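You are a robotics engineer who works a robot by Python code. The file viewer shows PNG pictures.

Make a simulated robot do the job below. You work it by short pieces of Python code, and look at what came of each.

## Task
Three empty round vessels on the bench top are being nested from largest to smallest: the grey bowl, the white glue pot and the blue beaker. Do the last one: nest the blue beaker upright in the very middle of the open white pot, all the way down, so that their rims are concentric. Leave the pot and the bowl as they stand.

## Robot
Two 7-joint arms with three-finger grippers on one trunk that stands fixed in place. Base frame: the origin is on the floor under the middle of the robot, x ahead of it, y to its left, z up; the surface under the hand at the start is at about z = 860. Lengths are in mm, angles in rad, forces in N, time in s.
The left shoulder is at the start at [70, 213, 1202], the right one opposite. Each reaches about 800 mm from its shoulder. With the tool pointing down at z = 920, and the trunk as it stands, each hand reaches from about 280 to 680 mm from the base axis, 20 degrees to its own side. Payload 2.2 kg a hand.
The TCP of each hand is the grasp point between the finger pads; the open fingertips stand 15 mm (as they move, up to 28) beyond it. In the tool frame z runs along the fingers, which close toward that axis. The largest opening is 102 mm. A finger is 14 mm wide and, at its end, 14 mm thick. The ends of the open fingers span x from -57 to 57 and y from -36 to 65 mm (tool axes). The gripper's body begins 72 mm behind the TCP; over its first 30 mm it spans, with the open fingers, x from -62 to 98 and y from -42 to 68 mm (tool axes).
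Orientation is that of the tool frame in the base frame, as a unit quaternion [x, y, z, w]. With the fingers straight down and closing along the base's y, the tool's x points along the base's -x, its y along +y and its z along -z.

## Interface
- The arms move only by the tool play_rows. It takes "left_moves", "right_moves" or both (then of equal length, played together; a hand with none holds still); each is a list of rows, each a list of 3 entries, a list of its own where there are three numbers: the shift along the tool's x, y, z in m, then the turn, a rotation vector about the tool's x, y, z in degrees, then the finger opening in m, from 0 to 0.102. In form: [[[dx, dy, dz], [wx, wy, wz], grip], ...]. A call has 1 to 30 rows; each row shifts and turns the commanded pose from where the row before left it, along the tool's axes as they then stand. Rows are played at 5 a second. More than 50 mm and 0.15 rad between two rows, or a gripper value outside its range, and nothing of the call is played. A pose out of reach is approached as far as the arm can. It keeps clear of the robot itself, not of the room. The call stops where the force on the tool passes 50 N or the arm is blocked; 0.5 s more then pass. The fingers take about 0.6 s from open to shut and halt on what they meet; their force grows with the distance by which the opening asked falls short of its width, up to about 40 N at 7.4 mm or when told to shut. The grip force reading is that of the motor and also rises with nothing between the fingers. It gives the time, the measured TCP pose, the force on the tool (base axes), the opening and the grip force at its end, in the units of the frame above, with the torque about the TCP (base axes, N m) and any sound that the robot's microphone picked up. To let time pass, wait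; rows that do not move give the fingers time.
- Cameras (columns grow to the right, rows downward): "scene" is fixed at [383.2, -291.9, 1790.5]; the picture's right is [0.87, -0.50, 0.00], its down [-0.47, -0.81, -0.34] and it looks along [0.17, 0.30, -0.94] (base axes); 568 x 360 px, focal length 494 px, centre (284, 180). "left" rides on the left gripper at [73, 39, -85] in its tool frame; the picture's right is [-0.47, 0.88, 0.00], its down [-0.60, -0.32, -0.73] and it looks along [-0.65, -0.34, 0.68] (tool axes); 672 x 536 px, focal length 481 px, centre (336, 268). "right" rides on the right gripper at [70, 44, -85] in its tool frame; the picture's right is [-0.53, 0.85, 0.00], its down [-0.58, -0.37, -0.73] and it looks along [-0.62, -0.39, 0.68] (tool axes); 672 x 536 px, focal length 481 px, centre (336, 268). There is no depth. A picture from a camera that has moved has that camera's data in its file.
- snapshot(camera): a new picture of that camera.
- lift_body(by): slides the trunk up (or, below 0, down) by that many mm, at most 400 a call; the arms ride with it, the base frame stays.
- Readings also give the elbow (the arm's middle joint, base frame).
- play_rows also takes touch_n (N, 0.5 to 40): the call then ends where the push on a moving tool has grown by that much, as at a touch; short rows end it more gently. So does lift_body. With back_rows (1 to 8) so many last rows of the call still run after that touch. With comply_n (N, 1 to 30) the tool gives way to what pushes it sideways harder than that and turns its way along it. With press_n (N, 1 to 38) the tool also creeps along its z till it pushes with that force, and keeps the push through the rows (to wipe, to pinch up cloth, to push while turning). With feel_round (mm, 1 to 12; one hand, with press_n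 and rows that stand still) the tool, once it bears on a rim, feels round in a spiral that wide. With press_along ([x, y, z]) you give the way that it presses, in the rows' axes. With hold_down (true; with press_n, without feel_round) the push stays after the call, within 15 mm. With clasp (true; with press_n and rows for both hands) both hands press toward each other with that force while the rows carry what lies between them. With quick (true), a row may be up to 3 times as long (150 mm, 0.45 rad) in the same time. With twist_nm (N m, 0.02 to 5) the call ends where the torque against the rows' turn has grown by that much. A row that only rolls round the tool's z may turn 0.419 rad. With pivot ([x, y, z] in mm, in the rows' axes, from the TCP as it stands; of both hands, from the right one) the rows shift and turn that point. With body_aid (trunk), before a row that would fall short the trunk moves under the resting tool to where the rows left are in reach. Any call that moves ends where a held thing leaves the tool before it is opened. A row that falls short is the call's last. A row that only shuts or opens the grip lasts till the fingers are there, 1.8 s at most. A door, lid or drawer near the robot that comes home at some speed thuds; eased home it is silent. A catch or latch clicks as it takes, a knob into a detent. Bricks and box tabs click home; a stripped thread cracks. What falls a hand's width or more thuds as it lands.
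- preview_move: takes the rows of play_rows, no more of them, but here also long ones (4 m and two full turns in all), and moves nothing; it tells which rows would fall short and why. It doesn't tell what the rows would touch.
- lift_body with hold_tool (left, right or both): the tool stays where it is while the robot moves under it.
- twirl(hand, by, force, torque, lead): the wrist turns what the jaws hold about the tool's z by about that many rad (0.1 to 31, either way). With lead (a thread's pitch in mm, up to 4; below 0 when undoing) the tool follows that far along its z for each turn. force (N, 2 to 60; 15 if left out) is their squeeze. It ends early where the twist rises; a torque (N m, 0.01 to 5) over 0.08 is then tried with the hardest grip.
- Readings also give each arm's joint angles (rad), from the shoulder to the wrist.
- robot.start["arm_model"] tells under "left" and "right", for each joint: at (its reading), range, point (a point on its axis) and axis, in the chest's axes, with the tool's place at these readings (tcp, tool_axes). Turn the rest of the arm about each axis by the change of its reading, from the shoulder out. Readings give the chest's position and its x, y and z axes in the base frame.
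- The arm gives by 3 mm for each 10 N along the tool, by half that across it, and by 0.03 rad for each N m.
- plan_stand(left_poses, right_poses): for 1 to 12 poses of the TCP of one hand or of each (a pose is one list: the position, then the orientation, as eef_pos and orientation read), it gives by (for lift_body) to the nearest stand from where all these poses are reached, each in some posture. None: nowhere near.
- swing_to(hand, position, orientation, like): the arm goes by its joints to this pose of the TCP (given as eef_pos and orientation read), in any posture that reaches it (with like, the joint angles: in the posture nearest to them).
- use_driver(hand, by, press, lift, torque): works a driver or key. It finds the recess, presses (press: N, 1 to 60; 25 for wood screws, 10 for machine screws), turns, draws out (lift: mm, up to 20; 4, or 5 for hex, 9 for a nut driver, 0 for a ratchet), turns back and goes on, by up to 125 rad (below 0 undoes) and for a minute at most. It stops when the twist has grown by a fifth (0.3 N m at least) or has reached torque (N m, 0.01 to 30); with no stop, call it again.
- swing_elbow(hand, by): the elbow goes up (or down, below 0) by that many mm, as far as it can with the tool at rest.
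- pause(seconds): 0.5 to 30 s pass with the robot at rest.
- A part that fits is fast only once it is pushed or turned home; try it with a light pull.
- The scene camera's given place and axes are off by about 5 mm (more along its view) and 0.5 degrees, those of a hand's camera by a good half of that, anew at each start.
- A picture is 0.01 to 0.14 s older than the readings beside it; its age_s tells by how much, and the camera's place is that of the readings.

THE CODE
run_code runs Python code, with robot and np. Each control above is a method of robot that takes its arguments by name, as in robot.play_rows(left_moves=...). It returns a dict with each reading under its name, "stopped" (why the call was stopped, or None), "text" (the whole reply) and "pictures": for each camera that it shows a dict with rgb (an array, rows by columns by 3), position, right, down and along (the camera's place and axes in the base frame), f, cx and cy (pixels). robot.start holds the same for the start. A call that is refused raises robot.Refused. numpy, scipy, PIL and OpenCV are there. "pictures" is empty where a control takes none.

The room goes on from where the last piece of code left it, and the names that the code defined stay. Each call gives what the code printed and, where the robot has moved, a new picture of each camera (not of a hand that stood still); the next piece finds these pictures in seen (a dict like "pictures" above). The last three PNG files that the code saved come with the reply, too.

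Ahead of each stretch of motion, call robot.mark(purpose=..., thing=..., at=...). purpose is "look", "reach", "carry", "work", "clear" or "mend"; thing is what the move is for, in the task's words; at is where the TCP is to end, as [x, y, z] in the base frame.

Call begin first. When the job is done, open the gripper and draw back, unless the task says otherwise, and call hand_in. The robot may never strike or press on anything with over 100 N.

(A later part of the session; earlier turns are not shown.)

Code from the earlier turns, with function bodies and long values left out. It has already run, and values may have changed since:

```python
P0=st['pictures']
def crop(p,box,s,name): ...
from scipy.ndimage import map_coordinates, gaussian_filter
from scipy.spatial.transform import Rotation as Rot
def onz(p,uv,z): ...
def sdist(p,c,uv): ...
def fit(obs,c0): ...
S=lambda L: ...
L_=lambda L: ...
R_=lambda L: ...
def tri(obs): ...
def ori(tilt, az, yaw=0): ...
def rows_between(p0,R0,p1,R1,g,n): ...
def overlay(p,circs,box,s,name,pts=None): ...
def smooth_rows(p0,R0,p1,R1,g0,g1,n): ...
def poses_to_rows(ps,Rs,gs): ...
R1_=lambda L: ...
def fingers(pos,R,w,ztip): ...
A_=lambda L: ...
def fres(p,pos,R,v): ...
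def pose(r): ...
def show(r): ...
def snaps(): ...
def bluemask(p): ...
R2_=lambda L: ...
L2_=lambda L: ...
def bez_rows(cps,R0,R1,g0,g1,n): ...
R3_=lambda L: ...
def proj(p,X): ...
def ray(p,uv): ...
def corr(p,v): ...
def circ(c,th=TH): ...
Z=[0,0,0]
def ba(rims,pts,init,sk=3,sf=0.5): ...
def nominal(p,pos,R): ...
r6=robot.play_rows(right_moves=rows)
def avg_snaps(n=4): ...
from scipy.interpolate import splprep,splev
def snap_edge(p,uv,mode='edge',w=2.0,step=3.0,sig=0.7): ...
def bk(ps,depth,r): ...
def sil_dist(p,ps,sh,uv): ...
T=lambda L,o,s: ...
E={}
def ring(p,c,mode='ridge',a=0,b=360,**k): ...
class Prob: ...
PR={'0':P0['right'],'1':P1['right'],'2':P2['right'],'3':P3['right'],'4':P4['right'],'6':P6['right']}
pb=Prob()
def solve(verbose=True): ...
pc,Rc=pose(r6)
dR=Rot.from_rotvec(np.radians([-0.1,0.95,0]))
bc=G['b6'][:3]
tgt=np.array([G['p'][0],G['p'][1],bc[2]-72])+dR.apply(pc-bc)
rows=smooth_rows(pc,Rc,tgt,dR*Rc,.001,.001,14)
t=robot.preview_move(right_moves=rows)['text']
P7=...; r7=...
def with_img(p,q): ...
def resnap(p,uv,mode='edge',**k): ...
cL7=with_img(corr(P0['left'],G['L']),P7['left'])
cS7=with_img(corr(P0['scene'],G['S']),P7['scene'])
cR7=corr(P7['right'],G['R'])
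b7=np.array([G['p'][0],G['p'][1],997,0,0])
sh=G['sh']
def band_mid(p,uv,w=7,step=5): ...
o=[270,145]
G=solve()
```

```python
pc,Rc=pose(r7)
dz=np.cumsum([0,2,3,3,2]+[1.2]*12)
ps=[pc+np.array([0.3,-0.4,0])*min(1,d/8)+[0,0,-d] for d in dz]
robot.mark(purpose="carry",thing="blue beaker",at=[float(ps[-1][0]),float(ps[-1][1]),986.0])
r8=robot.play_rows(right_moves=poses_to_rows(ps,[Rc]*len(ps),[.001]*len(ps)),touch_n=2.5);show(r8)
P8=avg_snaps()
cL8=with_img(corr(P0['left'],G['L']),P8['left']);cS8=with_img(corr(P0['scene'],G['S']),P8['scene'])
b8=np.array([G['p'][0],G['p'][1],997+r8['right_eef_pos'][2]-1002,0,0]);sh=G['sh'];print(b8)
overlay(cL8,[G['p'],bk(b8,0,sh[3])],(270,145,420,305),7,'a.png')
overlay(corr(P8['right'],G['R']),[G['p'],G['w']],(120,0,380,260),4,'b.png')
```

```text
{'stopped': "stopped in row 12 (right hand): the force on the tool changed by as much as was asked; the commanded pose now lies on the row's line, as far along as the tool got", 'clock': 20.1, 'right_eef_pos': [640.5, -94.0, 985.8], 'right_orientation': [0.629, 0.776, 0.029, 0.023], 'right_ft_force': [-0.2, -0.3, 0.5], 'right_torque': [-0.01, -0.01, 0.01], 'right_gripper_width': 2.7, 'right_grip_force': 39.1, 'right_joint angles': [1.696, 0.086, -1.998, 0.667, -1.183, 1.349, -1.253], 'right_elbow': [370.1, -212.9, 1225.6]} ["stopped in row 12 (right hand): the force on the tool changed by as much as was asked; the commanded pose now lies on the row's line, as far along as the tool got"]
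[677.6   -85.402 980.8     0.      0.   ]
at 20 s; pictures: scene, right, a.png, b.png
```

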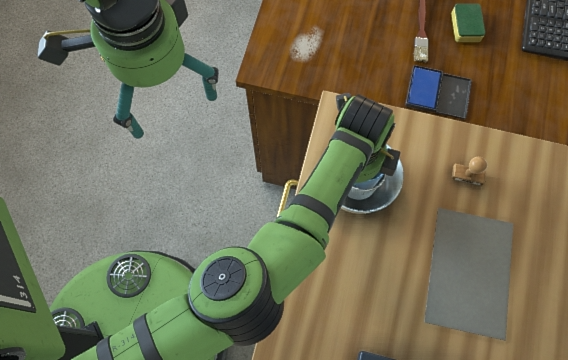

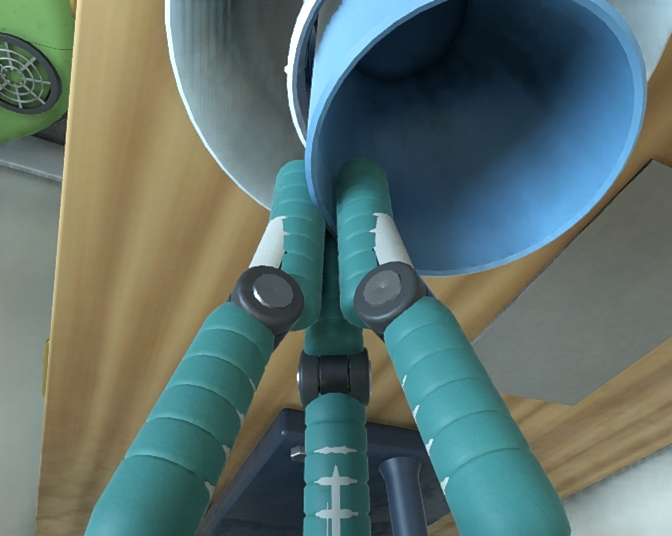

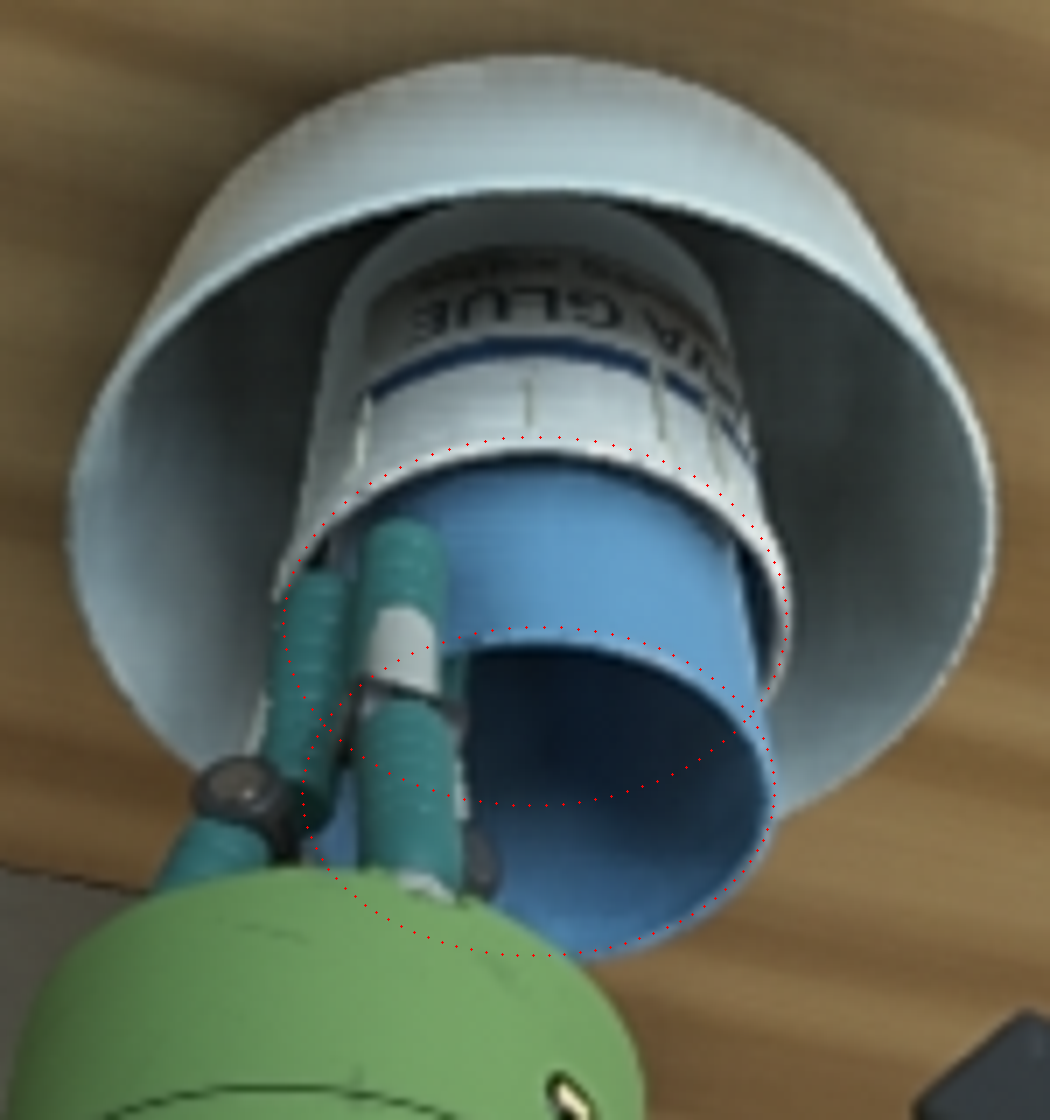

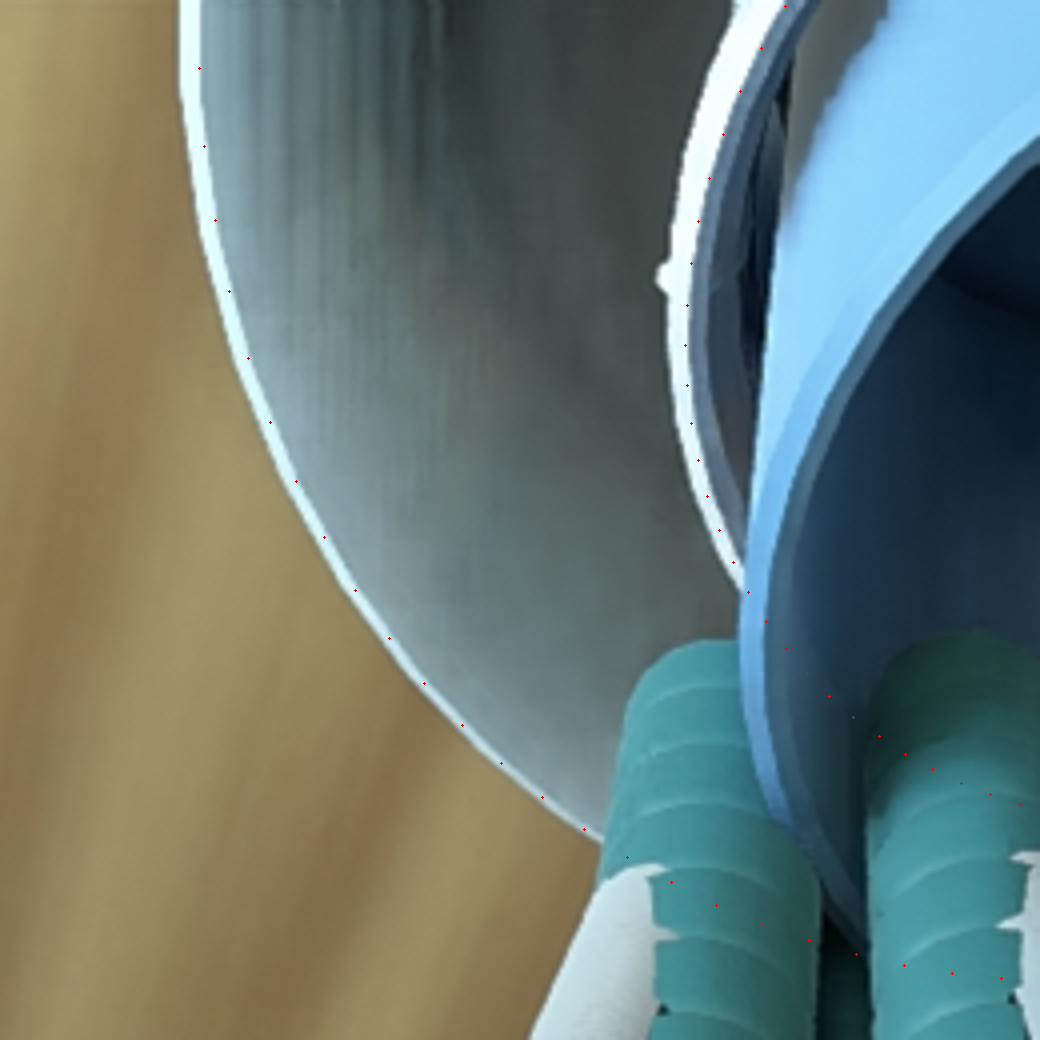

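```python
s_=resnap(P8['right'],E['6R_sil'],w=3,step=8); E['8R_sil']=s_[~((s_[:,1]<65)&(s_[:,0]<400))]
E['8R_fl']=resnap(P8['right'],E['6R_fl'],'dark',w=4,step=5,sig=1.3)
E['8R_p']=band_mid(P8['right'],T([(748,40),(712,120),(688,210),(677,330),(685,440),(708,520),(730,565)],[120,0],4))
E['8R_w']=band_mid(P8['right'],T([(189,12),(197,150),(222,290),(265,425),(325,540),(425,683),(510,773),(590,832)],[120,0],4),w=5,step=8)
E['8L_sil']=np.vstack([snap_edge(P8['left'],T([(740,560),(749,620),(757,680)],o,7),step=2),snap_edge(P8['left'],T([(772,845),(735,900),(670,945),(595,964)],o,7))])
E['8L_rim']=snap_edge(P8['left'],T([(460,646),(540,636),(630,648),(705,682),(758,740)],o,7),'ridge')
E['8L_p']=snap_edge(P8['left'],T([(300,550),(380,478),(530,443),(680,474),(770,555),(786,630),(772,685)],o,7),'ridge')
PR['8']=P8['right'];pb.add('W8',[0]*6,[.7]*3+[.1]*3);pb.add('WL8',[0]*6,[.1]*3+[.02]*3);pb.add('b8',b8)
G=solve()
for k in('b6','b7','b8'):print(k,'rim off',G[k][:2]-G['p'][:2],'foot off',bk(G[k],G['sh'][2],1)[:3]-G['p'][:3])
```

```text
4R_sil -0.02 0.51; 4R_fl 0.04 0.51; 6R_sil 0.01 0.51; 6R_fl 0.02 0.48; 4R_in -0.01 0.17; 6R_p 0.02 0.17; 6R_w -0.01 0.24; 6L_sil -0.01 0.42; 6L_rim 0.07 0.24; 6S_sil -0.04 0.14; 4L_sil 0.11 0.25; 0S_p -0.28 0.31; 0L_p -0.19 0.25; 0S_w 0.06 0.35; 0L_w -0.09 0.30; 0S_rim 0.05 0.21; 0L_rim -0.03 0.20; 0L_sil -0.08 0.16; 0S_sil 0.02 0.12; 6L_p -0.00 0.16; 1R_rim -0.14 0.62; 3R_rim -0.15 0.74; 2R_rim -0.03 0.74; 0R_rim -0.33 0.40; 2S_rim 0.23 0.37; 7R_sil -0.03 0.62; 7R_fl 0.01 0.63; 7R_p 0.13 0.28; 7R_w 0.09 0.41; 7L_sil 0.16 0.69; 7L_rim 0.05 0.27; 7L_p 0.16 0.34; 7S_rim -0.37 0.11; 7S_sil 0.31 0.39; 7S_p 0.43 0.32; 8R_sil -0.02 0.57; 8R_fl -0.08 0.64; 8R_p 0.02 0.45; 8R_w 0.05 0.30; 8L_sil 0.05 0.36; 8L_rim 0.26 0.31; 8L_p 0.08 0.41; 
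S [ 4.243  3.757 -4.646  0.142  0.063  0.473  0.105  0.011] 
L [-2.027  0.403  0.281 -0.025  0.004 -0.046 -0.645  0.232] 
R [ 0.326 -1.128 -2.249  0.043  0.028  0.147  0.728  0.056] 
W0 [ 0.192  0.351 -0.409 -0.061  0.011  0.021] 
W1 [ 0.165 -0.145 -0.774  0.001 -0.003  0.017] 
W2 [-0.792 -0.7    0.444  0.061 -0.001 -0.013] 
W3 [ 0.006  0.487 -0.349 -0.043 -0.002  0.011] 
W4 [ 0.946  0.502 -0.366 -0.024  0.026 -0.007] 
W6 [-0.372 -0.948  0.965  0.01   0.004  0.012] 
WL6 [ 0.015 -0.012 -0.006  0.007  0.005 -0.   ] 
p [677.6   -85.019 942.038  41.2  ] [1.018 1.046 1.979 0.139]
w [677.478 -85.015 923.497  76.234] 
b0 [ 587.549 -223.304] [0.911 0.955]
b4 [ 642.047 -248.956] [0.942 0.972]
zb [972.781] 
b6 [ 675.518  -85.724 1067.837    0.078   -1.066] [1.025 1.049 1.858 0.104 0.116]
sh [ 37.805  29.955 108.846  36.844  25.117 103.23   35.313] [0.135 0.128 0.422 0.124 0.27  0.808 0.188]
zt [863.663] 
W7 [-0.308 -0.476  0.15   0.062 -0.104 -0.093] 
WL7 [ 0.033 -0.005  0.024  0.002  0.012 -0.001] 
b7 [677.533 -84.604 996.721  -0.027   0.18 ] [1.015 1.047 1.923 0.131 0.132]
W8 [0.249 0.662 0.285 0.002 0.065 0.069] 
WL8 [ 0.024 -0.009  0.008  0.006  0.009  0.   ] 
b8 [677.689 -84.932 981.455  -0.232  -0.066] [1.018 1.054 1.944 0.136 0.142]
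b6 rim off [-2.082 -0.705] foot off [-0.056 -0.556 16.972]
b7 rim off [-0.067  0.415] foot off [ -0.409   0.364 -54.163]
b8 rim off [0.089 0.087] foot off [  0.215  -0.353 -69.428]
at 20 s; pictures: none, as the robot has not moved
```

```python
pc,Rc=pose(r8)
pe=np.array([530,-235,1100.])
rows,ps=bez_rows([pc,pc+[0,0,70],pc+[0,0,100],pc+[0,0,115],pe],Rc,Rc,.034,.034,14)
for i,r in enumerate(rows):
    if ps[i][2]-pc[2]>60: r[2]=min(0.1,rows[i-1][2]+0.012)
rows=[[Z,Z,0.016],[Z,Z,0.034]]+rows
print(ps-pc,[r[2] for r in rows],max(np.linalg.norm(r[0]) for r in rows))
t=robot.preview_move(right_moves=rows)['text'];print(t)
if t.startswith('every'):
    robot.mark(purpose="clear",thing="blue beaker",at=[float(a) for a in pe])
    r9=robot.play_rows(right_moves=rows);show(r9)
    P9=avg_snaps();sh=G['sh']
    cL9=with_img(corr(P0['left'],G['L']),P9['left']);cS9=with_img(corr(P0['scene'],G['S']),P9['scene'])
    b9=np.array([G['p'][0],G['p'][1],981.3,0,0])
    overlay(cL9,[G['p'],G['w'],bk(b9,0,sh[3])],(270,145,420,305),7,'a.png')
    overlay(cS9,[G['p'],G['w'],bk(b9,0,sh[3])],(315,125,410,220),10,'b.png')
```

```text
[[   0.       0.       0.   ]
 [  -0.      -0.       8.62 ]
 [  -0.005   -0.006   21.311]
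 [  -0.052   -0.066   36.266]
 [  -0.281   -0.358   51.828]
 [  -1.037   -1.323   66.669]
 [  -2.946   -3.759   79.865]
 [  -6.906   -8.812   90.888]
 [ -13.935  -17.781   99.537]
 [ -24.87   -31.734  105.868]
 [ -39.968  -51.     110.112]
 [ -58.517  -74.669  112.622]
 [ -78.601 -100.296  113.83 ]
 [ -97.168 -123.988  114.206]
 [-110.5   -141.     114.2  ]] [0.016, 0.034, 0.034, 0.034, 0.034, 0.034, 0.034, 0.046, 0.057999999999999996, 0.06999999999999999, 0.08199999999999999, 0.09399999999999999, 0.1, 0.1, 0.1, 0.1] 0.032581944690907
every row is in reach
{'stopped': None, 'clock': 24.4, 'right_eef_pos': [530.3, -233.5, 1098.7], 'right_orientation': [0.629, 0.776, 0.029, 0.024], 'right_ft_force': [0.7, 0.6, -0.2], 'right_torque': [-0.03, 0.03, -0.01], 'right_gripper_width': 97.8, 'right_grip_force': 0.1, 'right_joint angles': [2.107, 0.733, -2.016, 1.536, -1.218, 1.457, -1.07], 'right_elbow': [283.7, -395.3, 1316.8]} []
at 24 s; pictures: scene, right, a.png, b.png
```

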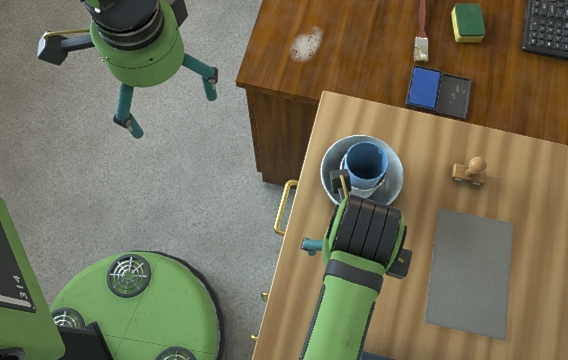

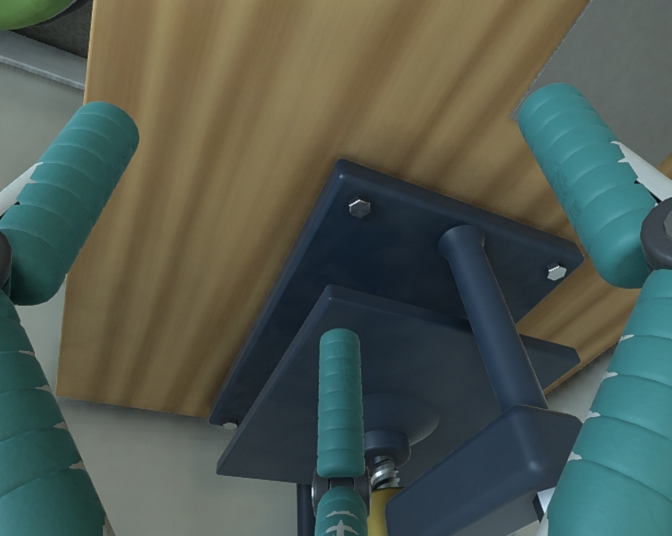

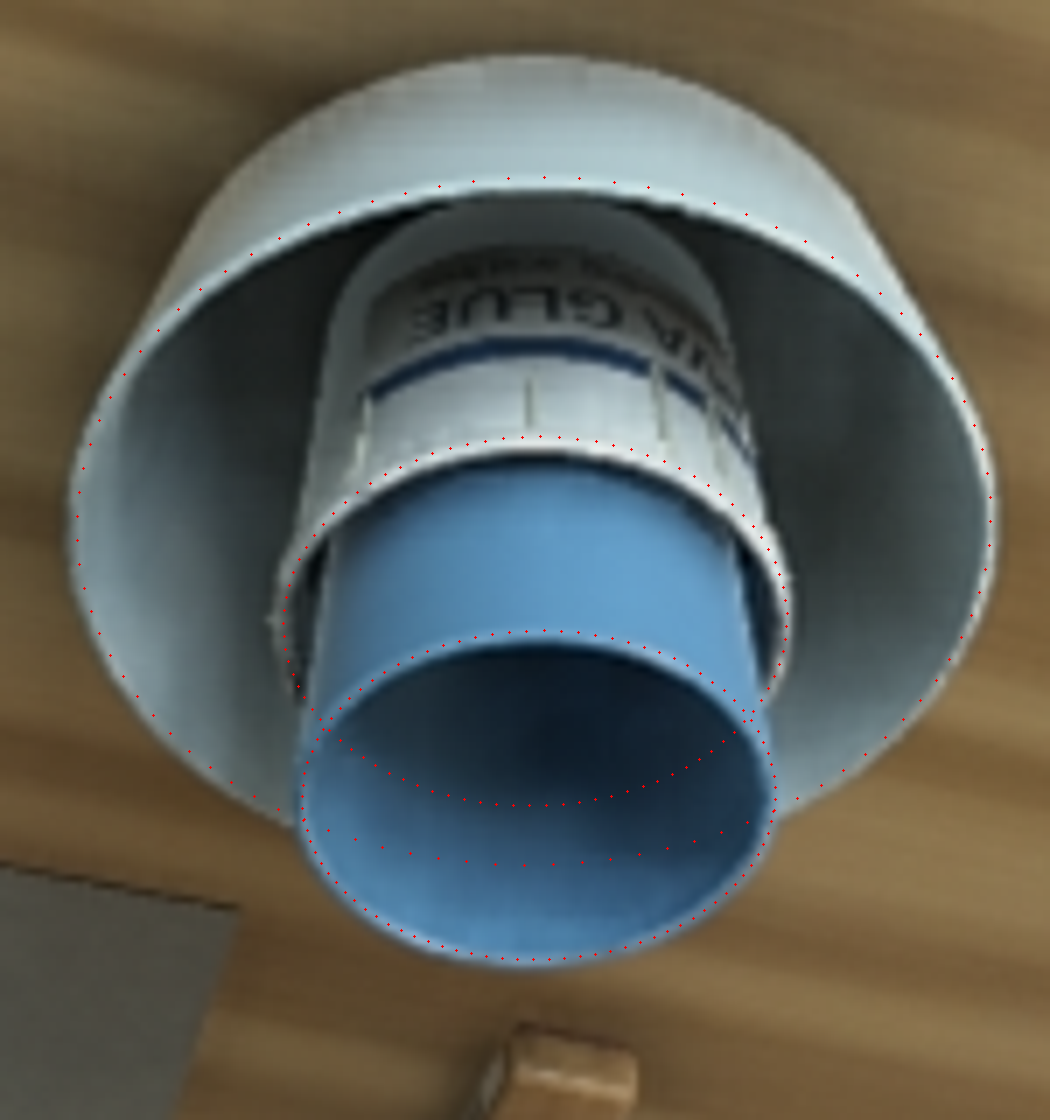

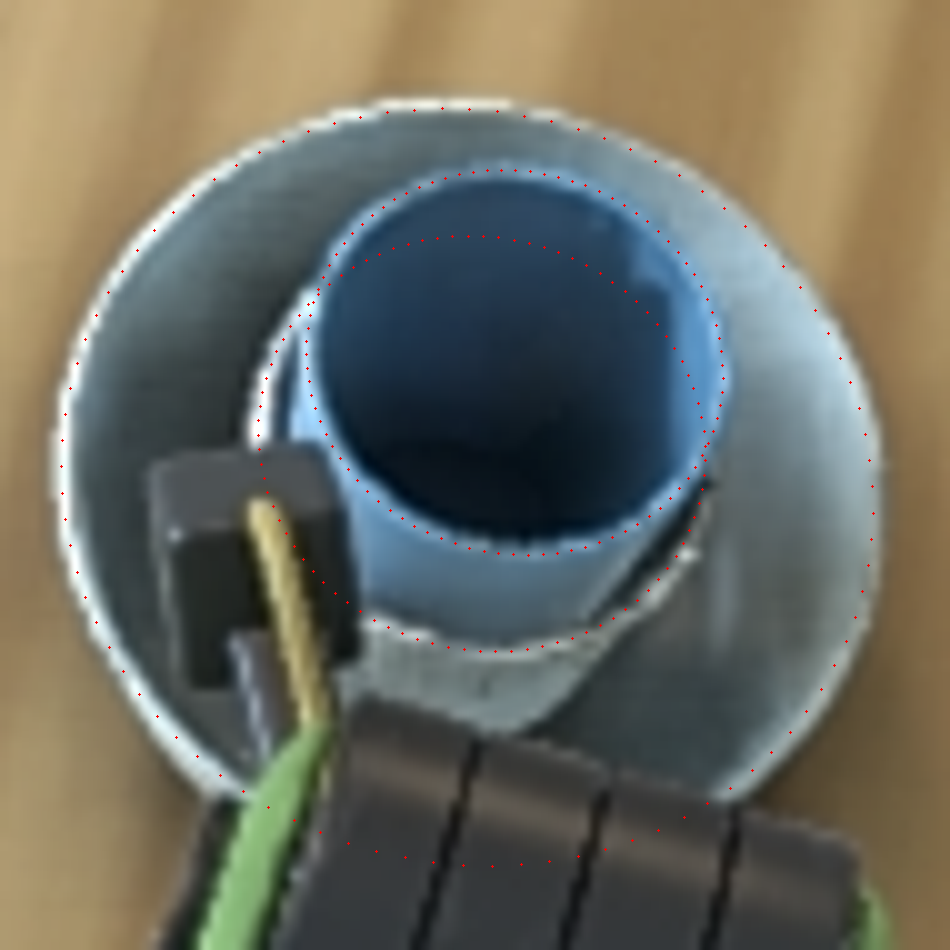

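```python
c9=bk(b9,0,sh[3])[:4]
cf,e=fit([(cL9,ring(cL9,c9,w=1.5)),(cS9,ring(cS9,c9,w=1.5))],c9)
print(cf,e,'offset',cf[:2]-G['p'][:2],'rise over bench',cf[2]-G['zb'][0])
for k in 'pw':
    uv=E['8L_p'] if k=='p' else E['0L_w'][E['0L_w'][:,1]<250]
    print(k,np.abs(sdist(cL9,G[k],resnap(P9['left'],uv,'ridge'))).mean())
```

```text
[677.392 -84.676 981.036  36.908] 0.3086995140255623 offset [-0.208  0.343] rise over bench 8.255591000615254
p 0.21255734869873796
w 0.1912089994145112
at 24 s; pictures: none, as the robot has not moved
```

Request:
hand_in()

```text
Handed in.
```

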